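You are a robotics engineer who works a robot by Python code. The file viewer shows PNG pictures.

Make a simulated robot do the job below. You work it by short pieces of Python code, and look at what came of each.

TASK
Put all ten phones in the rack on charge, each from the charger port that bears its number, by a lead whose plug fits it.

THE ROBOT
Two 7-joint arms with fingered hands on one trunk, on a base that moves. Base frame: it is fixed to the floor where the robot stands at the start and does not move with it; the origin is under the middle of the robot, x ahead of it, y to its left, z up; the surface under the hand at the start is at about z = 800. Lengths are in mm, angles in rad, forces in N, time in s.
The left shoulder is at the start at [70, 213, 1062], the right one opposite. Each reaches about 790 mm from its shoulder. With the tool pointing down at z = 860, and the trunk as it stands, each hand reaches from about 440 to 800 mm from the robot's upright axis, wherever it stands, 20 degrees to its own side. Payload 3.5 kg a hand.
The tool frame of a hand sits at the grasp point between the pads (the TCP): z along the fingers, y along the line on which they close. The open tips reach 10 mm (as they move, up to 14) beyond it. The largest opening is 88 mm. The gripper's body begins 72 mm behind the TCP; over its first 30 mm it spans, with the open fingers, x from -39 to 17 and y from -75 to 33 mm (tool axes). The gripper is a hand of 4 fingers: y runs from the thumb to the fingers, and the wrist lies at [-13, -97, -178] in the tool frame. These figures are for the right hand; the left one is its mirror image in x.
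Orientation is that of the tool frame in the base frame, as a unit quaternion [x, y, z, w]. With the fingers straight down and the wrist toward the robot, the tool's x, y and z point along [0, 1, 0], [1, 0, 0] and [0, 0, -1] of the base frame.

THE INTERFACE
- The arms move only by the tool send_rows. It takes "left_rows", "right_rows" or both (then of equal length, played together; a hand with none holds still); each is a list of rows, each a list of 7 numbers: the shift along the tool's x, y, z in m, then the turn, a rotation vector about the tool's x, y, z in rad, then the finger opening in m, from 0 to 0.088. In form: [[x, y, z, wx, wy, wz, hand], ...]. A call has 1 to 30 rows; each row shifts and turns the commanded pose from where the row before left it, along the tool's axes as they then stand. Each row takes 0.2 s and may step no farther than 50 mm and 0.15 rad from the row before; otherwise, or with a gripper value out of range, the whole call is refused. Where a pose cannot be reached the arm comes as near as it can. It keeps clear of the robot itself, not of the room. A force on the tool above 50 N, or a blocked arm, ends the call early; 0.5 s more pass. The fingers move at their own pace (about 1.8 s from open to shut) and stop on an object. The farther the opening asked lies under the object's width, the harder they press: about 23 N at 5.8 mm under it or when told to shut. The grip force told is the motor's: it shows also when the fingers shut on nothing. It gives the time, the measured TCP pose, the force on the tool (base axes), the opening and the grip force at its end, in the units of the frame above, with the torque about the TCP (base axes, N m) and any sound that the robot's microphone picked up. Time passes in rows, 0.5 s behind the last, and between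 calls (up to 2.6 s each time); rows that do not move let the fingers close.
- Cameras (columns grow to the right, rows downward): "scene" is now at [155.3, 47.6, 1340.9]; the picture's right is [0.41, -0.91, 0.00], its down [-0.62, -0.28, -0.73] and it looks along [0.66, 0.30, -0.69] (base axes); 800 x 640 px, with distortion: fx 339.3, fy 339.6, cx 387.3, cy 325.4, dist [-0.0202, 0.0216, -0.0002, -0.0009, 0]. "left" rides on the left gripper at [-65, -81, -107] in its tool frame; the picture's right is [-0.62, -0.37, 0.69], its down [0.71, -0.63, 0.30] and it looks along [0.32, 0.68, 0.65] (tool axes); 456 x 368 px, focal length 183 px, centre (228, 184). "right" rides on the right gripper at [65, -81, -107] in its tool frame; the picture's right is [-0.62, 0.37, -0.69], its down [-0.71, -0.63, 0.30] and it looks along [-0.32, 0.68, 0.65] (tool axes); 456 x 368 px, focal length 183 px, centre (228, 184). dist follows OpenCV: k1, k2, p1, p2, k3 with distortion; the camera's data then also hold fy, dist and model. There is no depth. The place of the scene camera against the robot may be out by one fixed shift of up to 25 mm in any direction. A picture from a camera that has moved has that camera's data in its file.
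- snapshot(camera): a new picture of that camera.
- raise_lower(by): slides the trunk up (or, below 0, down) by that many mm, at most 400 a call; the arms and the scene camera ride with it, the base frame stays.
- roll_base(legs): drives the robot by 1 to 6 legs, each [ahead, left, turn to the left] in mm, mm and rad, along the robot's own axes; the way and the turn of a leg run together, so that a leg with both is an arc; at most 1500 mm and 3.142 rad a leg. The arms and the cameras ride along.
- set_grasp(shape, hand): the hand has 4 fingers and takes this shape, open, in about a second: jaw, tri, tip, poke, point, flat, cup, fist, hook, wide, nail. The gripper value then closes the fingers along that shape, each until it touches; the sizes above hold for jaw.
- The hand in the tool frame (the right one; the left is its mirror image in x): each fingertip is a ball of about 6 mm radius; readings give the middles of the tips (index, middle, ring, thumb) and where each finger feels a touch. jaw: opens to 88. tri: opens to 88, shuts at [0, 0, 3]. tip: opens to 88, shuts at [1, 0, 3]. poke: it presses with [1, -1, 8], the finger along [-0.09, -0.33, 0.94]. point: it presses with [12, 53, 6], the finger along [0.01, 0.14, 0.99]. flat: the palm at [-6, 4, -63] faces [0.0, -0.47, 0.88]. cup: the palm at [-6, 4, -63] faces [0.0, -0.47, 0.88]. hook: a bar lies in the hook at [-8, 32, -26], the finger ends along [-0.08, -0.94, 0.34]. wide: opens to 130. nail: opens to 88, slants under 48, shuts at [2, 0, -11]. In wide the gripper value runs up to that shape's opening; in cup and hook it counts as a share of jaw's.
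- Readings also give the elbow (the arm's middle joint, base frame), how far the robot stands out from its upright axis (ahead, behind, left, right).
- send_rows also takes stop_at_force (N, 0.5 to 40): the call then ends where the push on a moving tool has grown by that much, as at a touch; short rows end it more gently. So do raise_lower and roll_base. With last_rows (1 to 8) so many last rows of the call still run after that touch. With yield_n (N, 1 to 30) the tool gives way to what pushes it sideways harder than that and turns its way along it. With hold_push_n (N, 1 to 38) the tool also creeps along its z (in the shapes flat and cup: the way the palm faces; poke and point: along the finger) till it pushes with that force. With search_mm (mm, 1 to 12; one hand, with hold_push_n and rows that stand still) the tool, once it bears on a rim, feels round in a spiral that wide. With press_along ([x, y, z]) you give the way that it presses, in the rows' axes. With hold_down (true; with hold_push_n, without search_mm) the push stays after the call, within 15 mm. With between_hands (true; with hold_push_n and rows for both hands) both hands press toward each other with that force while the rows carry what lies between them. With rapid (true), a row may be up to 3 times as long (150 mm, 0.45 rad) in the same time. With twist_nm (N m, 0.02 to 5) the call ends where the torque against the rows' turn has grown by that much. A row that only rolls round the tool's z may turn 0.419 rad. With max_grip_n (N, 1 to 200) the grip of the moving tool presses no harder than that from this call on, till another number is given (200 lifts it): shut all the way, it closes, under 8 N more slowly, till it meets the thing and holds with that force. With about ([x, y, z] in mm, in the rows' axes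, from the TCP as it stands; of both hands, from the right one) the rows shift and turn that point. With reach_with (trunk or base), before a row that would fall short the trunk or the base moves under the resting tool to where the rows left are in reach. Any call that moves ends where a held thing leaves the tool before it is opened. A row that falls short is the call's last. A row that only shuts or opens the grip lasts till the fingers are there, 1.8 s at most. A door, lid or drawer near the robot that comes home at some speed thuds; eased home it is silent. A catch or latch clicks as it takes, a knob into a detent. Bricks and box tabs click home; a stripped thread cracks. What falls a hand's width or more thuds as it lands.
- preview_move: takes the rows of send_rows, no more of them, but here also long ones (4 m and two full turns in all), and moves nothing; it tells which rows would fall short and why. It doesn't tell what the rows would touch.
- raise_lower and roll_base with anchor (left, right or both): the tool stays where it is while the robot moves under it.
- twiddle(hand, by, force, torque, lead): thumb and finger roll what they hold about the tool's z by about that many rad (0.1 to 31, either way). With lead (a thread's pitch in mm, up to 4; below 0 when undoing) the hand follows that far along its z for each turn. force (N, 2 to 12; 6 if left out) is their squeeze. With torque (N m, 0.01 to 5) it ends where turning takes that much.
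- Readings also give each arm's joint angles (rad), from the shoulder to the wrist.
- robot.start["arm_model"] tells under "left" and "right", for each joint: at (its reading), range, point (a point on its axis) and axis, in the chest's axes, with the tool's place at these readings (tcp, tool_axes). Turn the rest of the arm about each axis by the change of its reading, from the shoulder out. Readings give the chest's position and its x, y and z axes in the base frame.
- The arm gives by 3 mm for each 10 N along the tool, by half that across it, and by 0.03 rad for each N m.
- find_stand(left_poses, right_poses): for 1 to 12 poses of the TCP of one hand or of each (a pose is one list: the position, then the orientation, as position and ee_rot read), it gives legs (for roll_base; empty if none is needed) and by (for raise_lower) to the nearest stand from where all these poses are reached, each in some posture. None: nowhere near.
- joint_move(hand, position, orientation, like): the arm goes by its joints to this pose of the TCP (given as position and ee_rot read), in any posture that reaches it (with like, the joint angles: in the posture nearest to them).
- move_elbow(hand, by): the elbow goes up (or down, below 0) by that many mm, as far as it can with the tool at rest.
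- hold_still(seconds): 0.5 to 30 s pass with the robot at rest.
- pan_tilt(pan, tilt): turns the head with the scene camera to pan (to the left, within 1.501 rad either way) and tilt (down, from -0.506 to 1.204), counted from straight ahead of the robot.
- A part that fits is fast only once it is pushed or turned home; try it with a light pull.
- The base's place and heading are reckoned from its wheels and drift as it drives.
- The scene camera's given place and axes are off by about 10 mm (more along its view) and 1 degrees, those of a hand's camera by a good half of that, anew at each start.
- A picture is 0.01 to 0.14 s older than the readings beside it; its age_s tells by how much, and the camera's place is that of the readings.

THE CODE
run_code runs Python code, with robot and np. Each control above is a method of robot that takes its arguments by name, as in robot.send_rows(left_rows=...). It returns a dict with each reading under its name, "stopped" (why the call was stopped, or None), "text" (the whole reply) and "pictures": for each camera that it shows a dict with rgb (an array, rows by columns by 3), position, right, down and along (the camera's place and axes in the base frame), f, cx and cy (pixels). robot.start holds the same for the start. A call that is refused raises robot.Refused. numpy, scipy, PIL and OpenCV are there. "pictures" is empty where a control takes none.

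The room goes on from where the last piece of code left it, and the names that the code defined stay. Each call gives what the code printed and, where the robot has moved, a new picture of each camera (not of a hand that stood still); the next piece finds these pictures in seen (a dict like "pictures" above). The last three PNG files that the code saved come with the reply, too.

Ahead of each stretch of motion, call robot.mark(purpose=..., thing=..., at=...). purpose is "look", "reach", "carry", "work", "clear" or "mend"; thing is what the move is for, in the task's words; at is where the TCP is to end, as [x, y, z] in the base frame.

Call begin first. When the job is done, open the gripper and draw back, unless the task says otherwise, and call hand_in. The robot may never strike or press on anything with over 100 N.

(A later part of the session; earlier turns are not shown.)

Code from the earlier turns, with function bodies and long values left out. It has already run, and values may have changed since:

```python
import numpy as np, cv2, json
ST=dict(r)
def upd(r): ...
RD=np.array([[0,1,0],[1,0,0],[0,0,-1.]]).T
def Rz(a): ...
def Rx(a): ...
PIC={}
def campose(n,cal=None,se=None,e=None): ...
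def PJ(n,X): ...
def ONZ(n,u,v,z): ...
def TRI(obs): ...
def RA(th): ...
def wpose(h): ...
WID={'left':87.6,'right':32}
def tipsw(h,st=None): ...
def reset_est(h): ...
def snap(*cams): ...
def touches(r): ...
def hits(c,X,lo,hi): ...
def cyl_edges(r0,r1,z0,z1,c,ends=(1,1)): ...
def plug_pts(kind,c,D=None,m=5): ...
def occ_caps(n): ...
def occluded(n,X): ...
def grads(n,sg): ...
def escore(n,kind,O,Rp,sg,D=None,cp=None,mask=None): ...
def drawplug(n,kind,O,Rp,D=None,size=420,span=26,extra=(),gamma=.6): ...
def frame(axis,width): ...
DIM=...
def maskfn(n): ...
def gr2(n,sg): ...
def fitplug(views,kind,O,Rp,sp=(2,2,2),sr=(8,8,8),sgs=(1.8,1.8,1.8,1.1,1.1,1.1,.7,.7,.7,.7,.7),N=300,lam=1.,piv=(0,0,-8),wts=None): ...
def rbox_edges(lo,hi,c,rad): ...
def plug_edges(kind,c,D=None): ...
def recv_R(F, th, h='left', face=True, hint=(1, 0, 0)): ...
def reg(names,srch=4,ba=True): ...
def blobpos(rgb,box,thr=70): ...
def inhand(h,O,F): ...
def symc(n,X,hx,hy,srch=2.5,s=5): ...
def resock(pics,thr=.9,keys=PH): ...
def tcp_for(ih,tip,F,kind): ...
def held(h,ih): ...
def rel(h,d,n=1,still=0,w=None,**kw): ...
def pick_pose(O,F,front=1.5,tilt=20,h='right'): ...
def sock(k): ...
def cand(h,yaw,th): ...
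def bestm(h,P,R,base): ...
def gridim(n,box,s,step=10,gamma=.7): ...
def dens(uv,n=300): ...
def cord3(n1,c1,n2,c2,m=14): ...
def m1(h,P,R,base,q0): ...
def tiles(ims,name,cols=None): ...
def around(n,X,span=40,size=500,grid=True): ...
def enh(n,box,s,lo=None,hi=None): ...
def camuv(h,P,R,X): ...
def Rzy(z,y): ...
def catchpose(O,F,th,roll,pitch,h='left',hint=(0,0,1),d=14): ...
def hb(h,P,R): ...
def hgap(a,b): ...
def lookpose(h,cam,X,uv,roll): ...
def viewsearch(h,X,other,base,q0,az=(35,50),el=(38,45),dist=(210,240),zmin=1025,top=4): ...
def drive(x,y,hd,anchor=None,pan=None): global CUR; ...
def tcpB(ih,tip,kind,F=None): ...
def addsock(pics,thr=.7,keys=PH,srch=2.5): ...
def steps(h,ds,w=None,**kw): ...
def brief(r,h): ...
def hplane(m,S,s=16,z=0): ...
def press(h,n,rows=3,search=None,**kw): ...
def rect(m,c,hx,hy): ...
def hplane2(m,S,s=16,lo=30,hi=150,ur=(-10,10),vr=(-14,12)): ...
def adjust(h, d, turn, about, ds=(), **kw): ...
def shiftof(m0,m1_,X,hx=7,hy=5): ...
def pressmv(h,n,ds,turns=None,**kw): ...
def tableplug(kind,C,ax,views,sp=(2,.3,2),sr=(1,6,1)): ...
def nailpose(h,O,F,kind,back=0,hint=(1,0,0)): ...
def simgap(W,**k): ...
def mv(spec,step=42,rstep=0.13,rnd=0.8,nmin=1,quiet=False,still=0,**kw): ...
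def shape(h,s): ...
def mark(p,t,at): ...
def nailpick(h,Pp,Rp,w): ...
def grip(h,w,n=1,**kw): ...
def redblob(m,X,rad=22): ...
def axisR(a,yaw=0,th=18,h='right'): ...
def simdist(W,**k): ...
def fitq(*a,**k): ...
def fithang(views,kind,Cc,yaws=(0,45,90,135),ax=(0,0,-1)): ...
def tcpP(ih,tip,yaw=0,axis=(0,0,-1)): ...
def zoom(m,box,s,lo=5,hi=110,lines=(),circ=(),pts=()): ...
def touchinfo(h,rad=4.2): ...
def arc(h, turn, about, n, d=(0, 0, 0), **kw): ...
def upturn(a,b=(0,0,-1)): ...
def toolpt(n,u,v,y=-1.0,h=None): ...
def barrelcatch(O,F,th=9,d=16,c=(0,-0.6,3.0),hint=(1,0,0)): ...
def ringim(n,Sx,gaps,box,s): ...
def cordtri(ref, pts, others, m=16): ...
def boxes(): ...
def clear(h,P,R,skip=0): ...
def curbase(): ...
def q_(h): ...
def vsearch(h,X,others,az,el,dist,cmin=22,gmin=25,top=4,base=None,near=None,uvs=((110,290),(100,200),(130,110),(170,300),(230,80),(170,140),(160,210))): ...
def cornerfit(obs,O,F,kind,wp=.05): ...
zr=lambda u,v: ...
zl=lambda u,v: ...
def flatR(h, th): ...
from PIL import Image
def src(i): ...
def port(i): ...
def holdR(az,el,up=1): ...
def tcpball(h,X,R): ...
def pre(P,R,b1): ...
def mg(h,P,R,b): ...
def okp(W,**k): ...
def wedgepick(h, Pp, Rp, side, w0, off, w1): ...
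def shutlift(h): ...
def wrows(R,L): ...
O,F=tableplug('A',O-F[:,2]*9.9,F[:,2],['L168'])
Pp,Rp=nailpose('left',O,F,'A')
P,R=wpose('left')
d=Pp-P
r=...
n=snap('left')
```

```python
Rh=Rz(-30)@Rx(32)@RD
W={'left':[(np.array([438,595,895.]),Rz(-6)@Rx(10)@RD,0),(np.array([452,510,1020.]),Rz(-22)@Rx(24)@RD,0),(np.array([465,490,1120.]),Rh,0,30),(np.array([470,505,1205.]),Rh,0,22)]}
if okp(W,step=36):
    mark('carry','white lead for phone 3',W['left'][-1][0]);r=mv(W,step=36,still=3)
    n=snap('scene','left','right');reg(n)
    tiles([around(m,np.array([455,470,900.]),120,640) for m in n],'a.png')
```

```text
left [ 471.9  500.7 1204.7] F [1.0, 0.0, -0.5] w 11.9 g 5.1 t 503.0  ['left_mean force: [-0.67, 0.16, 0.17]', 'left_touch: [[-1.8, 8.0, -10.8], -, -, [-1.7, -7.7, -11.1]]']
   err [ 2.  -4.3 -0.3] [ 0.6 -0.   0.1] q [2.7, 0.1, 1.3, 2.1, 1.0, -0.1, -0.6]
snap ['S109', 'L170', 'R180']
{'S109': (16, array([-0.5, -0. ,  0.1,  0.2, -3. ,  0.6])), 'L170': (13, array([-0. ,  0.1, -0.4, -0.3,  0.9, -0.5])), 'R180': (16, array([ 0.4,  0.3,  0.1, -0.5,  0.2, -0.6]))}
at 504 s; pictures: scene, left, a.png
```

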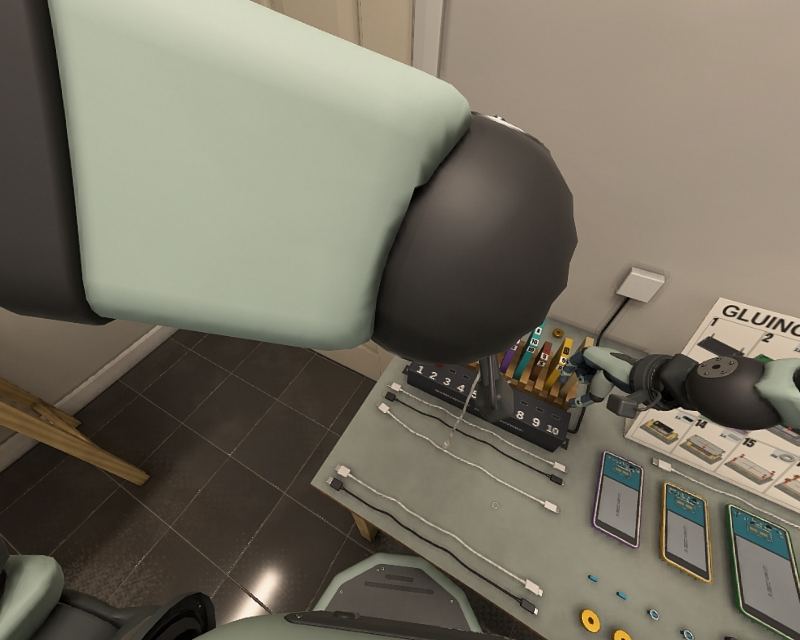

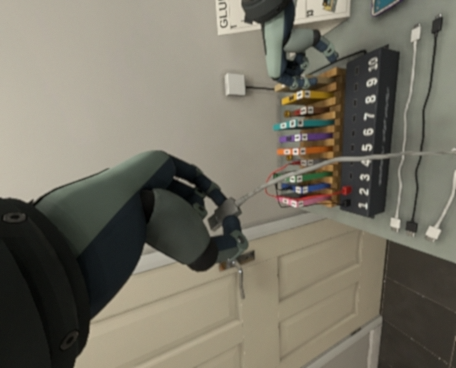

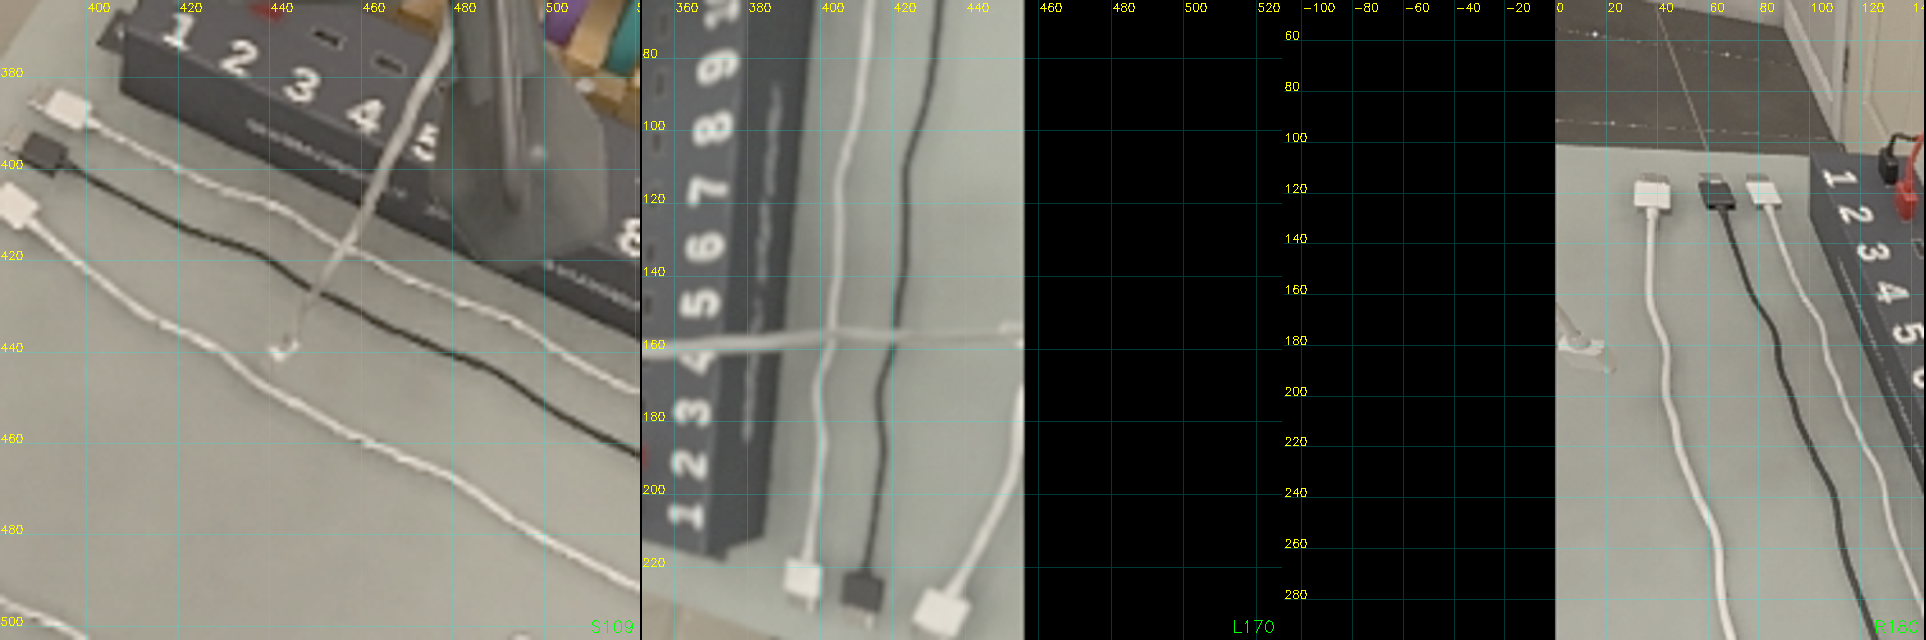

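```python
Cc=TRI({'S109':(443.5,438.5),'R180':(11,182)});print(Cc)
n=snap('scene','right','left');reg(n)
O,F=fithang(n[:2],'C',Cc)
tiles([drawplug(m,'C',O,F,size=400,span=26,gamma=1.3) for m in n[:2]],'a.png')
```

```text
[446.9  476.98 875.83]
snap ['S110', 'R181', 'L171']
{'S110': (15, array([-0.4, -0. ,  0. ,  0.2, -2.8,  0.8])), 'R181': (16, array([ 0.4,  0.3,  0.1, -0.6,  0.3, -0.4])), 'L171': (14, array([ 0. ,  0.1, -0.3, -0.3,  0.6, -0.5]))}
score 9 [442.  474.1 864. ] axis [-0.16 -0.05 -0.99] normal yaw -44
score 7 [443.7 474.9 864.4] axis [-0.1   0.02 -0.99] normal yaw 86
score 7 [444.3 474.9 864.6] axis [-0.05 -0.04 -1.  ] normal yaw 41
at 506 s; pictures: a.png
```

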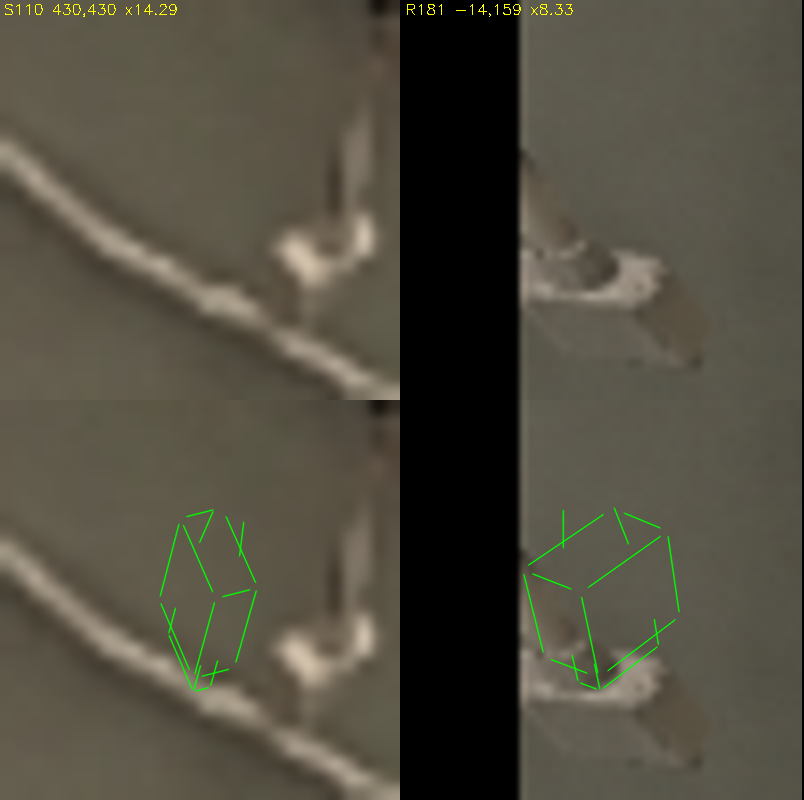

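```python
Cc=TRI({'S110':(430+325/14.29,430+250/14.29),'R181':(-14+585/8.33-48,159+278/8.33)});print(Cc)
a=ONZ('R181',.5,192,Cc[2]);b_=ONZ('R181',16,192,Cc[2]);print(a,b_,np.degrees(np.arctan2(*(b_-a)[1::-1])))
Cc=np.array([447,476,874.]);F=frame([0,0,-1],Rz(-30)@[1,0,0]);O=Cc+F[:,2]*19.6
Pk,Rk=catchpose(O,F,11,0,0,'right',Rz(60)@[1,0,0],14);Pq=Pk+Rk@[-32,0,-22]
print(Pk,Pq,m1('right',Pk,Rk,curbase(),q_('right')),hgap(('right',Pk,Rk),('left',*wpose('left'))),camuv('right',Pq,Rk,O),clear('right',Pq,Rk))
W={'right':[(np.array([520,390,940.]),Rz(50)@Rx(8)@RD,26),(Pq,Rk,24,22)]}
if okp(W,step=32):
    mark('reach','phone plug for phone 3',Pk);r=mv(W,step=32,still=3)
    n=snap('scene','right','left');reg(n)
    tiles([around(m,O+[0,0,10],32,600) for m in n[:2]],'a.png')
```

```text
[441.88 459.19 880.61]
[437.37 461.15 880.61] [447.01 458.48 880.61] -15.461113017646456
[447.67 475.62 871.31] [478.5  457.81 886.8 ] 0.26 151.08541913327375 (array([173., 204., 162.]), array([ 400.,  409., 1004.])) 53.47626950707371
right [479.5 457.6 886.6] F [-0.5, -0.3, 0.4] w 24.4 g 0.0 t 508.7  ['right_mean force: [0.1, 0.32, 0.05]']
   err [ 1.5 -0.2 -0.3] [ 0.  -0.2 -0.3] q [1.8, 0.8, 0.8, 2.2, 0.4, 0.5, -1.0]
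snap ['S111', 'R182', 'L172']
{'S111': (12, array([-0.4, -0. ,  0.1,  0.4, -2.9,  0.8])), 'R182': (4, array([ 0. ,  0.7, -0.2, -0.7,  0.3,  0.1])), 'L172': (7, array([-0.1,  0.1, -0.4, -0.2,  0.5, -0.5]))}
at 509 s; pictures: scene, right, a.png
```

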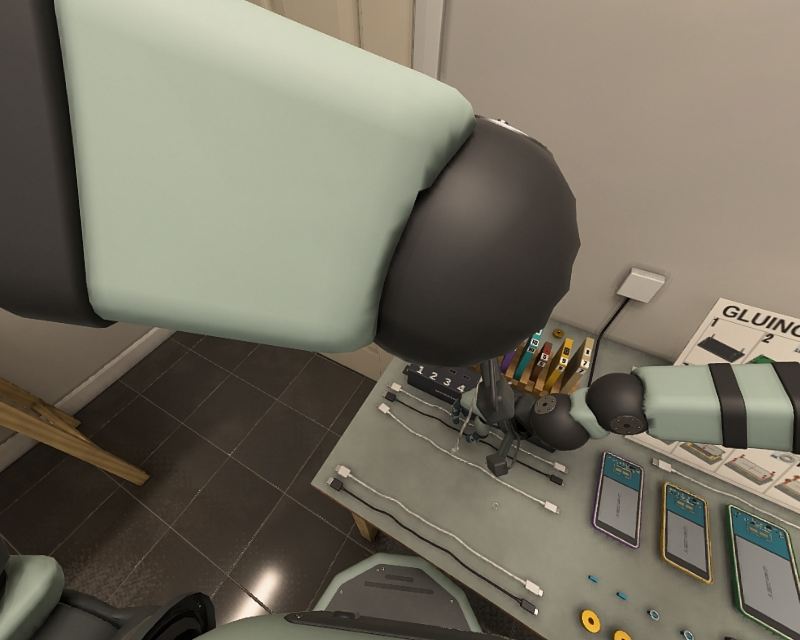

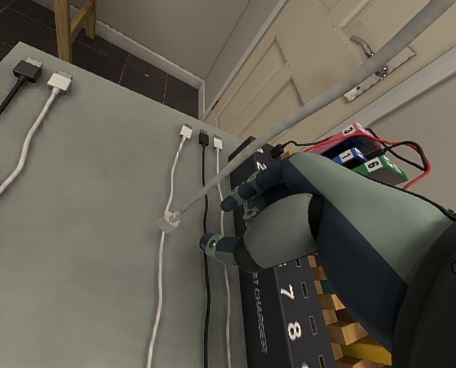

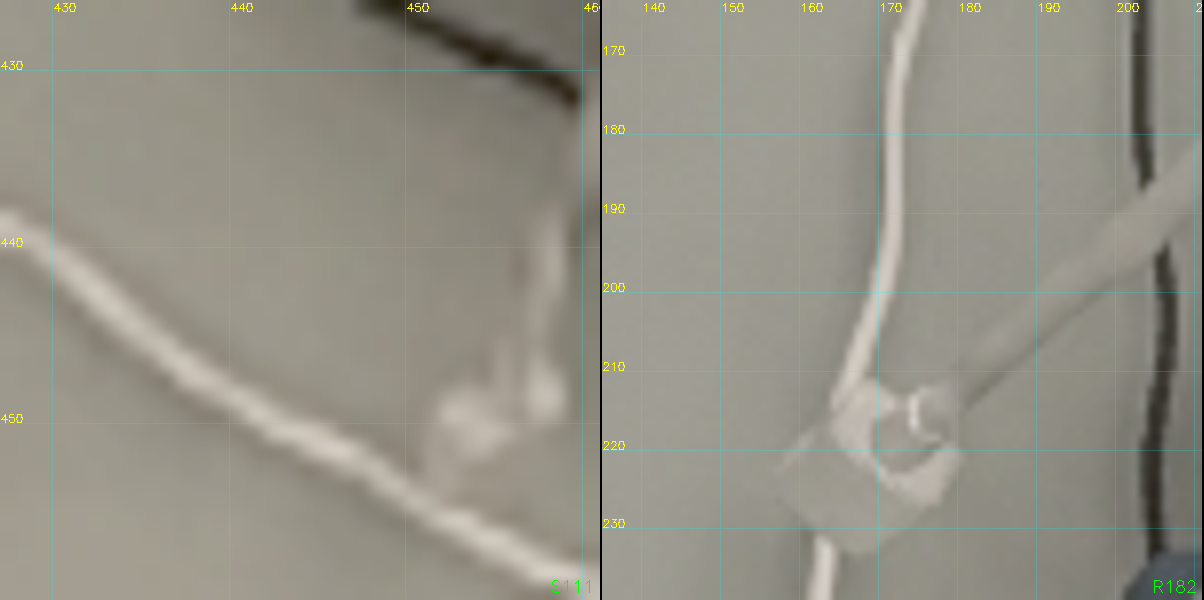

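```python
n=snap('scene','right','left');reg(n);n2=snap('right')
def crop(m,c,h,s,lo=None):
    im=np.array(Image.fromarray(PIC[m]['p']['rgb']).crop((c[0]-h,c[1]-h,c[0]+h,c[1]+h)).resize((2*h*s,2*h*s),Image.BICUBIC)).astype(float)
    md=np.median(im);im=np.clip((im-md)*2.6+120,0,255).astype(np.uint8).copy()
    for u in range(-(-(c[0]-h)//5)*5,c[0]+h,5): cv2.line(im,((u-c[0]+h)*s,0),((u-c[0]+h)*s,8),(255,255,0),1);cv2.putText(im,str(u),((u-c[0]+h)*s+1,20),0,.35,(255,255,0),1) if u%10==0 else 0
    for v in range(-(-(c[1]-h)//5)*5,c[1]+h,5): cv2.line(im,(0,(v-c[1]+h)*s),(8,(v-c[1]+h)*s),(255,255,0),1);cv2.putText(im,str(v),(9,(v-c[1]+h)*s+4),0,.35,(255,255,0),1) if v%10==0 else 0
    cv2.putText(im,'%s %d,%d x%d'%(m,c[0]-h,c[1]-h,s),(5,2*h*s-6),0,.5,(0,255,0),1);return im
tiles([crop(n[0],(452,447),15,20),crop(n[1],(170,218),25,12),crop(n2[0],(170,218),25,12)],'a.png')
```

```text
snap ['S112', 'R183', 'L173']
{'S112': (12, array([-0.4, -0. ,  0.1,  0.4, -2.8,  0.7])), 'R183': (4, array([ 0.1,  0.6, -0.2, -0.7,  0.3,  0. ])), 'L173': (7, array([-0.1,  0.1, -0.3, -0.2,  0.4, -0.4]))}
snap ['R184']
at 509 s; pictures: a.png
```

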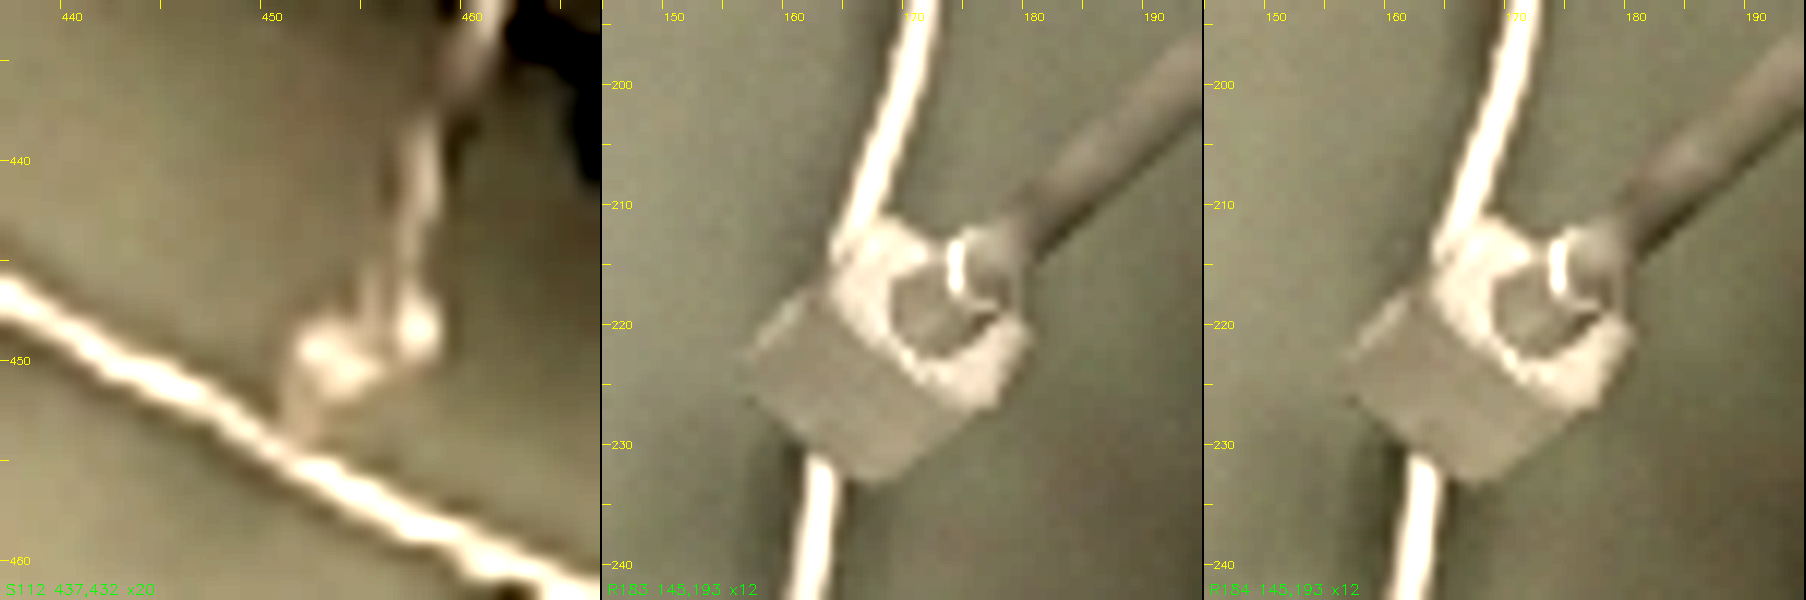

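```python
gr2_0=gr2;GAIN=[1.]
def gr2(n,sg):
    a,b=gr2_0(n,sg);return a*np.float32(GAIN[0]),b*np.float32(GAIN[0])
Cc=TRI({'S112':(455.5,449),'R183':(172,219)});print(Cc)
F=frame([0,0,-1],Rz(-35)@[1,0,0]);O=Cc+F[:,2]*19.6
def corners(n,O,F,kind):
    D=DIM[kind];return {(a,b,c):PJ(n,O+F@[a*D['W']/2,b*D['T']/2,-D['L']*c]).round(1).tolist() for a in(1,-1) for b in(1,-1) for c in(1,0)}
def autocorner(n,pts,O,F,kind):
    C=corners(n,O,F,kind);out=[]
    for uv,c in pts:
        k=min([k for k in C if k[2]==c],key=lambda k:np.linalg.norm(np.array(C[k])-uv));out.append((n,k,uv))
    print([o[1] for o in out]);return out
obs=autocorner('R183',[((163.3,217.2),1),((168,210.5),1),((181,221),1),((177,227.3),1),((156.3,225),0),((167.5,233.7),0)],O,F,'C')
O,F=cornerfit(obs,O,F,'C',wp=.15);print(O,F.T)
GAIN[0]=3;O,F=fitplug(['S112','R183'],'C',O,F,sp=(1.2,1.2,1.5),sr=(4,4,5),piv=(0,0,-12));print(O,F.T)
tiles([drawplug(m,'C',O,F,size=400,span=22,gamma=1.) for m in ['S112','R183']],'a.png')
```

```text
[440.89 454.45 883.61]
[(-1, 1, 1), (-1, -1, 1), (1, -1, 1), (1, 1, 1), (-1, 1, 0), (1, 1, 0)]
rms 0.29
[441.57 454.56 864.83] [[ 0.86 -0.51  0.02]
 [-0.51 -0.86 -0.03]
 [ 0.03  0.02 -1.  ]]
fit C score 71.2 shift [0.1  0.47 0.54] turn [ 2.81 -1.06  0.74]
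[441.54 454.73 864.31] [[ 0.85 -0.53 -0.  ]
 [-0.52 -0.85 -0.08]
 [ 0.04  0.07 -1.  ]]
at 509 s; pictures: a.png
```

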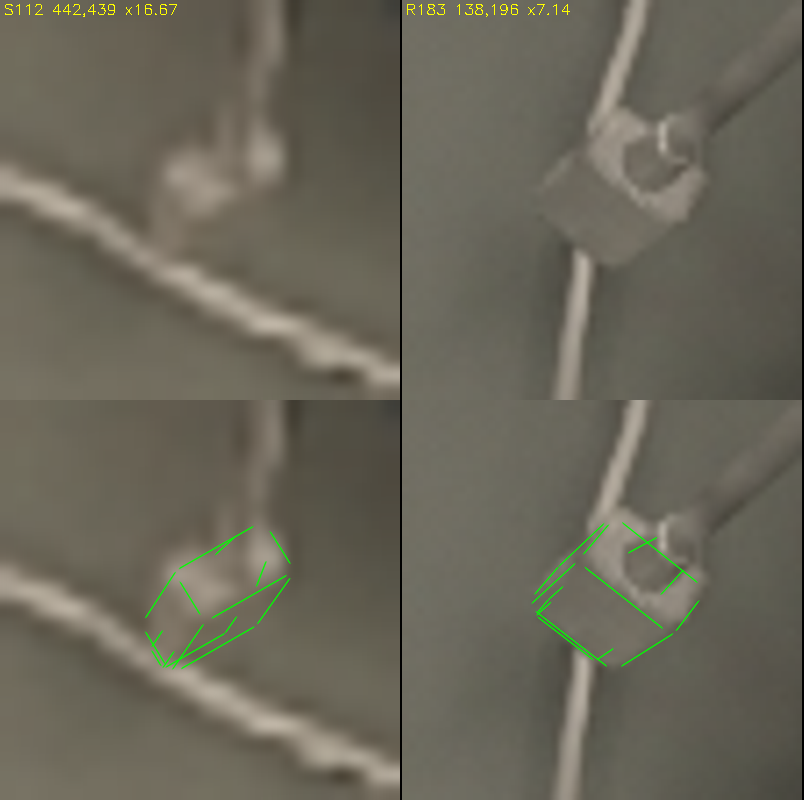

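```python
Pk,Rk=catchpose(O,F,11,0,0,'right',Rz(60)@[1,0,0],13)
r=mv({'right':[(Pk+Rk@[-18,0,-4],Rk,22),(Pk,Rk,20,8)]},step=16,still=2)
n=snap('scene','right');reg(n)
O,F=fitplug(['R183',n[1],n[0]],'C',O,F,sp=(1.5,1.5,2),sr=(4,4,5),piv=(0,0,-12));ih=inhand('right',O,F);print('pinch pt',ih[0]-13*ih[1][:,2],ST['right_fingertips'])
tiles([drawplug(m,'C',O,F,size=400,span=22,gamma=1.) for m in ['R183',n[1],n[0]]],'a.png')
```

```text
right [441.4 452.9 879.7] F [-0.1, 0.0, -0.2] w 20.9 g 0.2 t 510.6  ['right_mean force: [0.02, -0.2, 0.1]']
   err [-0.6 -0.9 -1.4] [-0.4  0.2  0.1] q [1.7, 0.8, 0.8, 2.4, 0.2, 0.7, -1.2]
snap ['S113', 'R185']
{'S113': (14, array([-0.4, -0. ,  0.2,  0.5, -2.7,  0.6])), 'R185': (5, array([-0.2,  0.5, -0.4, -0.3,  0.1,  0.7]))}
fit C score 101.9 shift [-0.79 -0.91 -0.11] turn [-3.86  3.95  2.42]
in hand right [-2.48  0.57 15.01] axis [-0.26 -0.06  0.96] width [-0.96 -0.04 -0.26]
pinch pt [0.87 1.38 2.48] [[1.2, 16.2, 4.2], [-6.9, -3.8, -39.9], [-20.3, -5.8, -46.5], [0.0, -16.9, 1.8]]
at 511 s; pictures: scene, right, a.png
```

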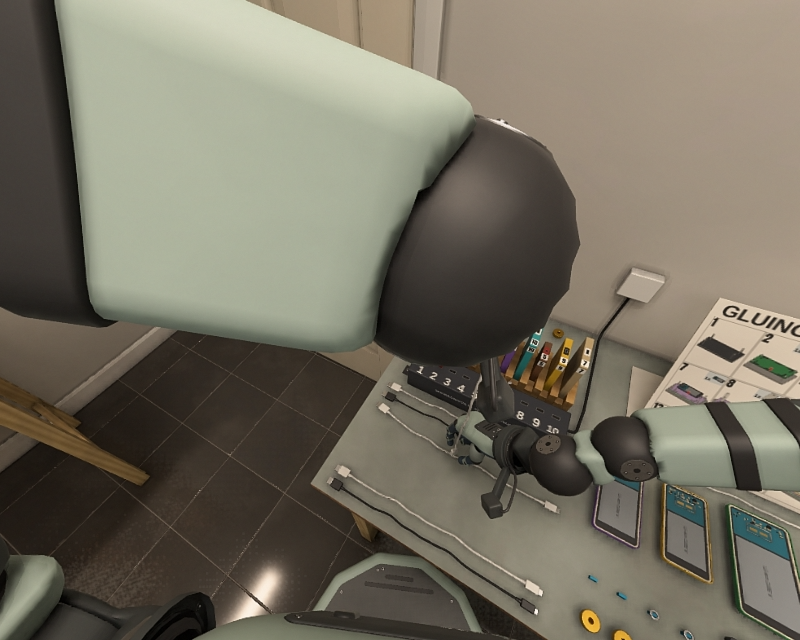

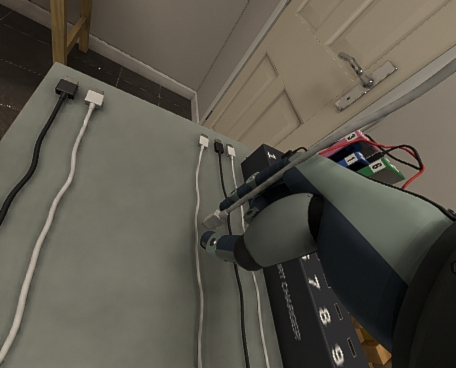

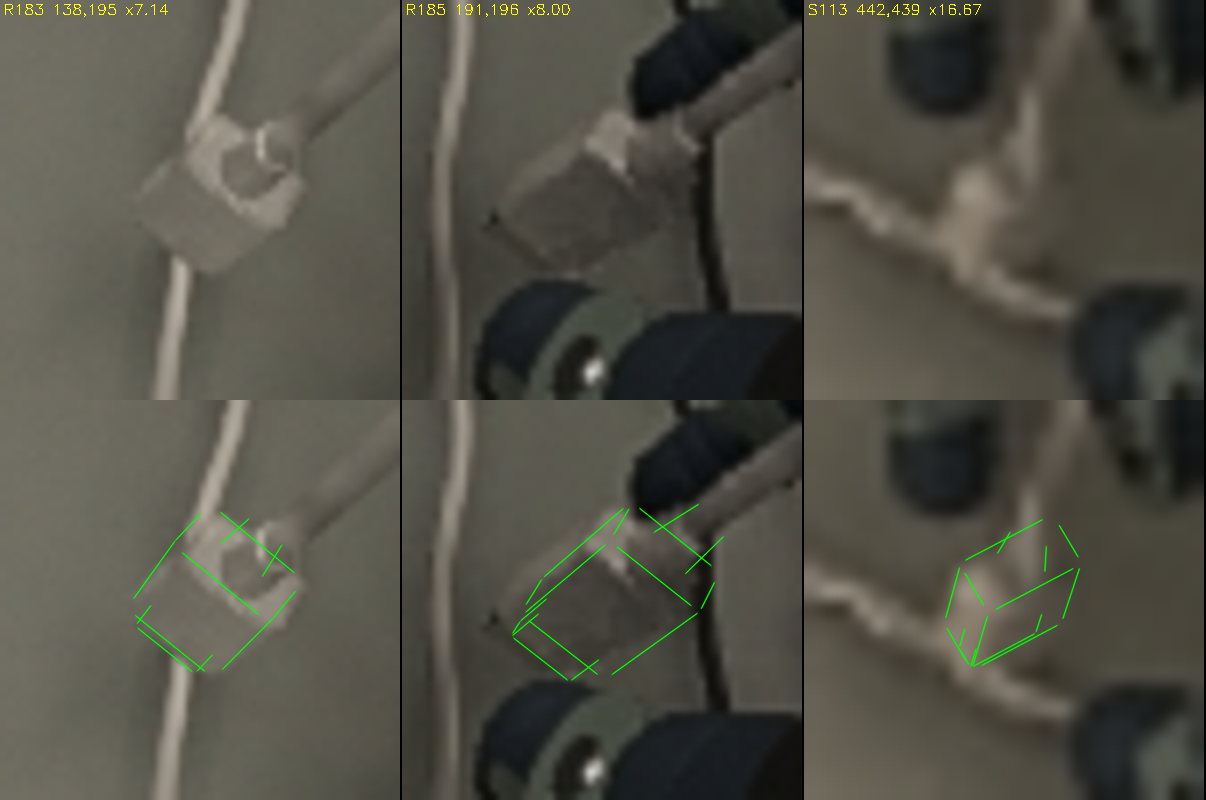

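```python
n=snap('scene','right');reg(n);P,R=wpose('right')
res=[]
for dx,dz in((2,0),(2.5,3),(1.5,-3)):
    res.append(fitq(n,'C',O+R@[dx,0,dz],F,sp=(1.3,1.3,1.5),sr=(4,4,5),piv=(0,0,-12)));o,f=inhand('right',*res[-1][:2]);print(res[-1][2],'pinch',o-13*f[:,2])
O,F,s=max(res,key=lambda r:r[2])
tiles([drawplug(m,'C',O,F,size=450,span=22,gamma=.8) for m in n],'a.png')
```

```text
snap ['S114', 'R186']
{'S114': (14, array([-0.4, -0. ,  0.2,  0.5, -2.7,  0.6])), 'R186': (5, array([-0.2,  0.5, -0.4, -0.3,  0.1,  0.6]))}
in hand right [-0.39  0.32 14.84] axis [-0.22 -0.09  0.97] width [-0.97  0.06 -0.22]
63.4 pinch [2.47 1.5  2.21]
in hand right [-1.14  1.31 17.44] axis [-0.25 -0.01  0.97] width [-0.97  0.05 -0.24]
60.5 pinch [2.06 1.47 4.84]
in hand right [-0.5  -0.46 13.26] axis [-0.24 -0.08  0.97] width [-0.97 -0.   -0.24]
56.7 pinch [2.58 0.62 0.68]
at 513 s; pictures: a.png
```

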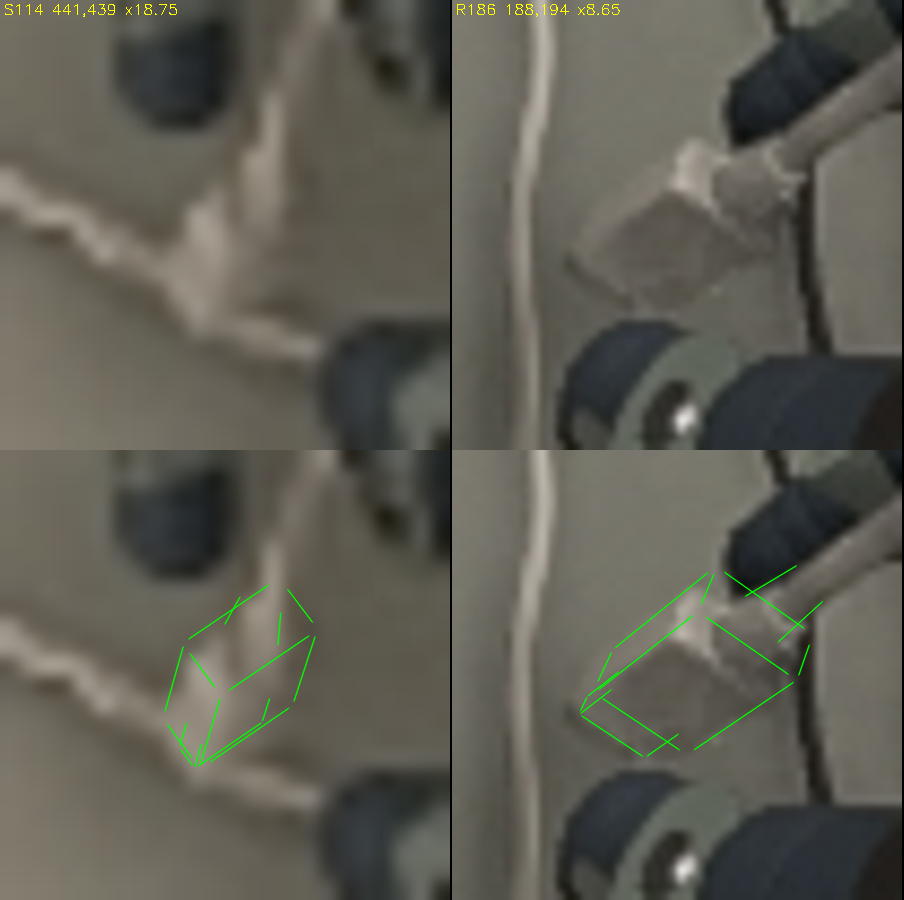

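```python
tiles([crop('S114',(453,450),12,30),crop('R186',(214,220),24,15)],'a.png');print(corners('R186',O,F,'C'))
```

```text
{(1, 1, 1): [228.2, 221.0], (1, 1, 0): [215.0, 229.9], (1, -1, 1): [230.3, 214.9], (1, -1, 0): [217.3, 224.1], (-1, 1, 1): [216.1, 212.5], (-1, 1, 0): [203.7, 222.3], (-1, -1, 1): [218.6, 206.6], (-1, -1, 0): [206.3, 216.6]}
at 513 s; pictures: a.png
```

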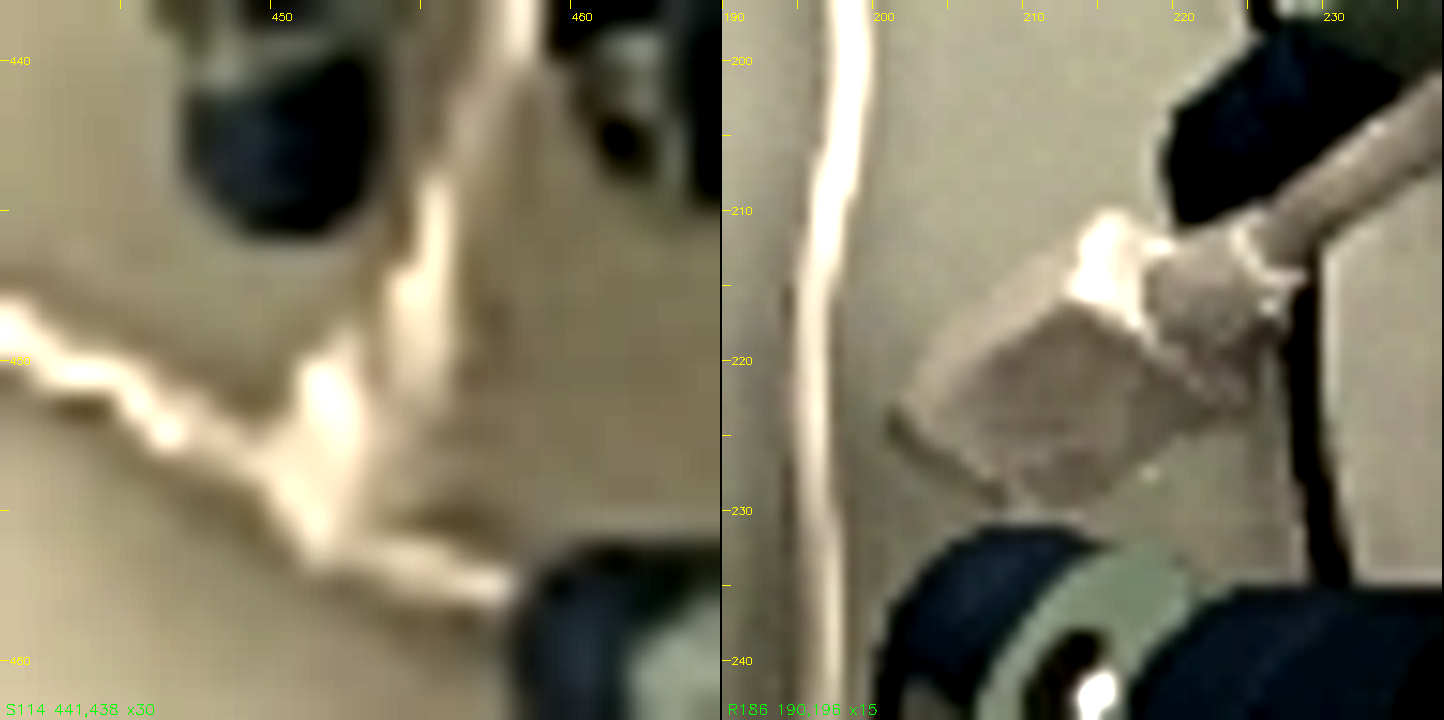

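```python
P,R=wpose('right')
b1=TRI({'S112':(453.5,450),'R183':(167,215)});b2=TRI({'S114':(452,451.2),'R186':(215.7,213)});print(b1,b2,R.T@(b2-P),R.T@(b1-P), [np.round(PJ(m,b2),1) for m in('S114','R186')])
obs=[('R186',(-1,1,1),(213,215.7)),('R186',(-1,-1,1),(215.3,209.7)),('R186',(1,1,1),(224,223.5)),('R186',(-1,1,0),(202.5,224.5)),('R186',(1,1,0),(212,231.5)),('R186',(-1,-1,0),(204.5,218.5))]
for wp in(.03,.15):
    O2,F2=cornerfit(obs,O,F,'C',wp=wp);o,f=inhand('right',O2,F2);print('pinch',o-13*f[:,2],'blob',R.T@(O2+F2@[-4,0,-19.6]-P))
print(np.round(campose('R186')[1]),np.round(campose('S114')[1]))
```

```text
[437.28 456.72 883.92] [435.68 458.19 879.79] [7.17 1.5  1.36] [ 5.89  1.38 -3.13] [array([452. , 451.2]), array([215.7, 213. ])]
rms 0.35
in hand right [-1.4  -0.18 18.49] axis [-0.24 -0.03  0.97] width [-0.97  0.03 -0.24]
pinch [1.78 0.19 5.9 ] blob [7.27 0.27 0.47]
rms 0.36
in hand right [-0.75 -0.97 17.21] axis [-0.25 -0.02  0.97] width [-0.97  0.03 -0.25]
pinch [ 2.46 -0.68  4.62] blob [ 7.96 -0.65 -0.79]
[360. 401. 991.] [ 209.  444. 1469.]
at 513 s; pictures: none, as the robot has not moved
```

```python
r=steps('right',[R@[1.2,.6,3.0],[0,0,0]],w=14);r=grip('right',0,1,max_grip_n=12)
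n=snap('scene','right');reg(n);P,R=wpose('right')
res=[]
for dx,dz in((0,0),(0,2)):
    O0=P+R@np.array([-3+dx,0,15.6+dz]);res.append(fitq([n[1]],'C',O0,R@f,sp=(1.,.4,1.3),sr=(3,4,3),piv=(0,0,-13)));o,f_=inhand('right',*res[-1][:2]);print(res[-1][2],'pinch',o-13*f_[:,2])
O,F,s=max(res,key=lambda r:r[2])
tiles([drawplug(n[1],'C',O,F,size=360,span=22,gamma=.8),crop(n[1],(214,220),24,15)],'a.png')
```

```text
right [440.9 452.9 876.4] F [-0.6, 0.2, 0.3] w 15.3 g 0.1 t 513.6  []
   moved [-0.18 -0.21 -3.21]
right [440.9 452.9 876.4] F [0.2, 0.0, -0.3] w 3.0 g 12.3 t 515.0  ['right_mean force: [-0.13, 0.02, 0.12]', 'right_touch: [[4.6, 3.5, 2.4], -, -, [-0.2, -1.9, 2.4]]']
   tips [[7.0, 6.0, 3.8], [-7.1, -3.3, -43.6], [-20.2, -6.4, -50.0], [-3.3, -3.9, 1.4]]
snap ['S115', 'R187']
{'S115': (15, array([-0.4, -0. ,  0.2,  0.5, -2.7,  0.6])), 'R187': (5, array([ 0.4,  0.2, -1.1, -0.1,  0.8,  0.2]))}
in hand right [-3.36  0.14 15.98] axis [-0.26 -0.01  0.97] width [-0.97  0.02 -0.26]
28.9 pinch [0.01 0.25 3.43]
in hand right [-3.69  0.37 17.31] axis [-0.28  0.    0.96] width [-0.96  0.04 -0.28]
32.3 pinch [-0.05  0.31  4.83]
at 515 s; pictures: scene, right, a.png
```

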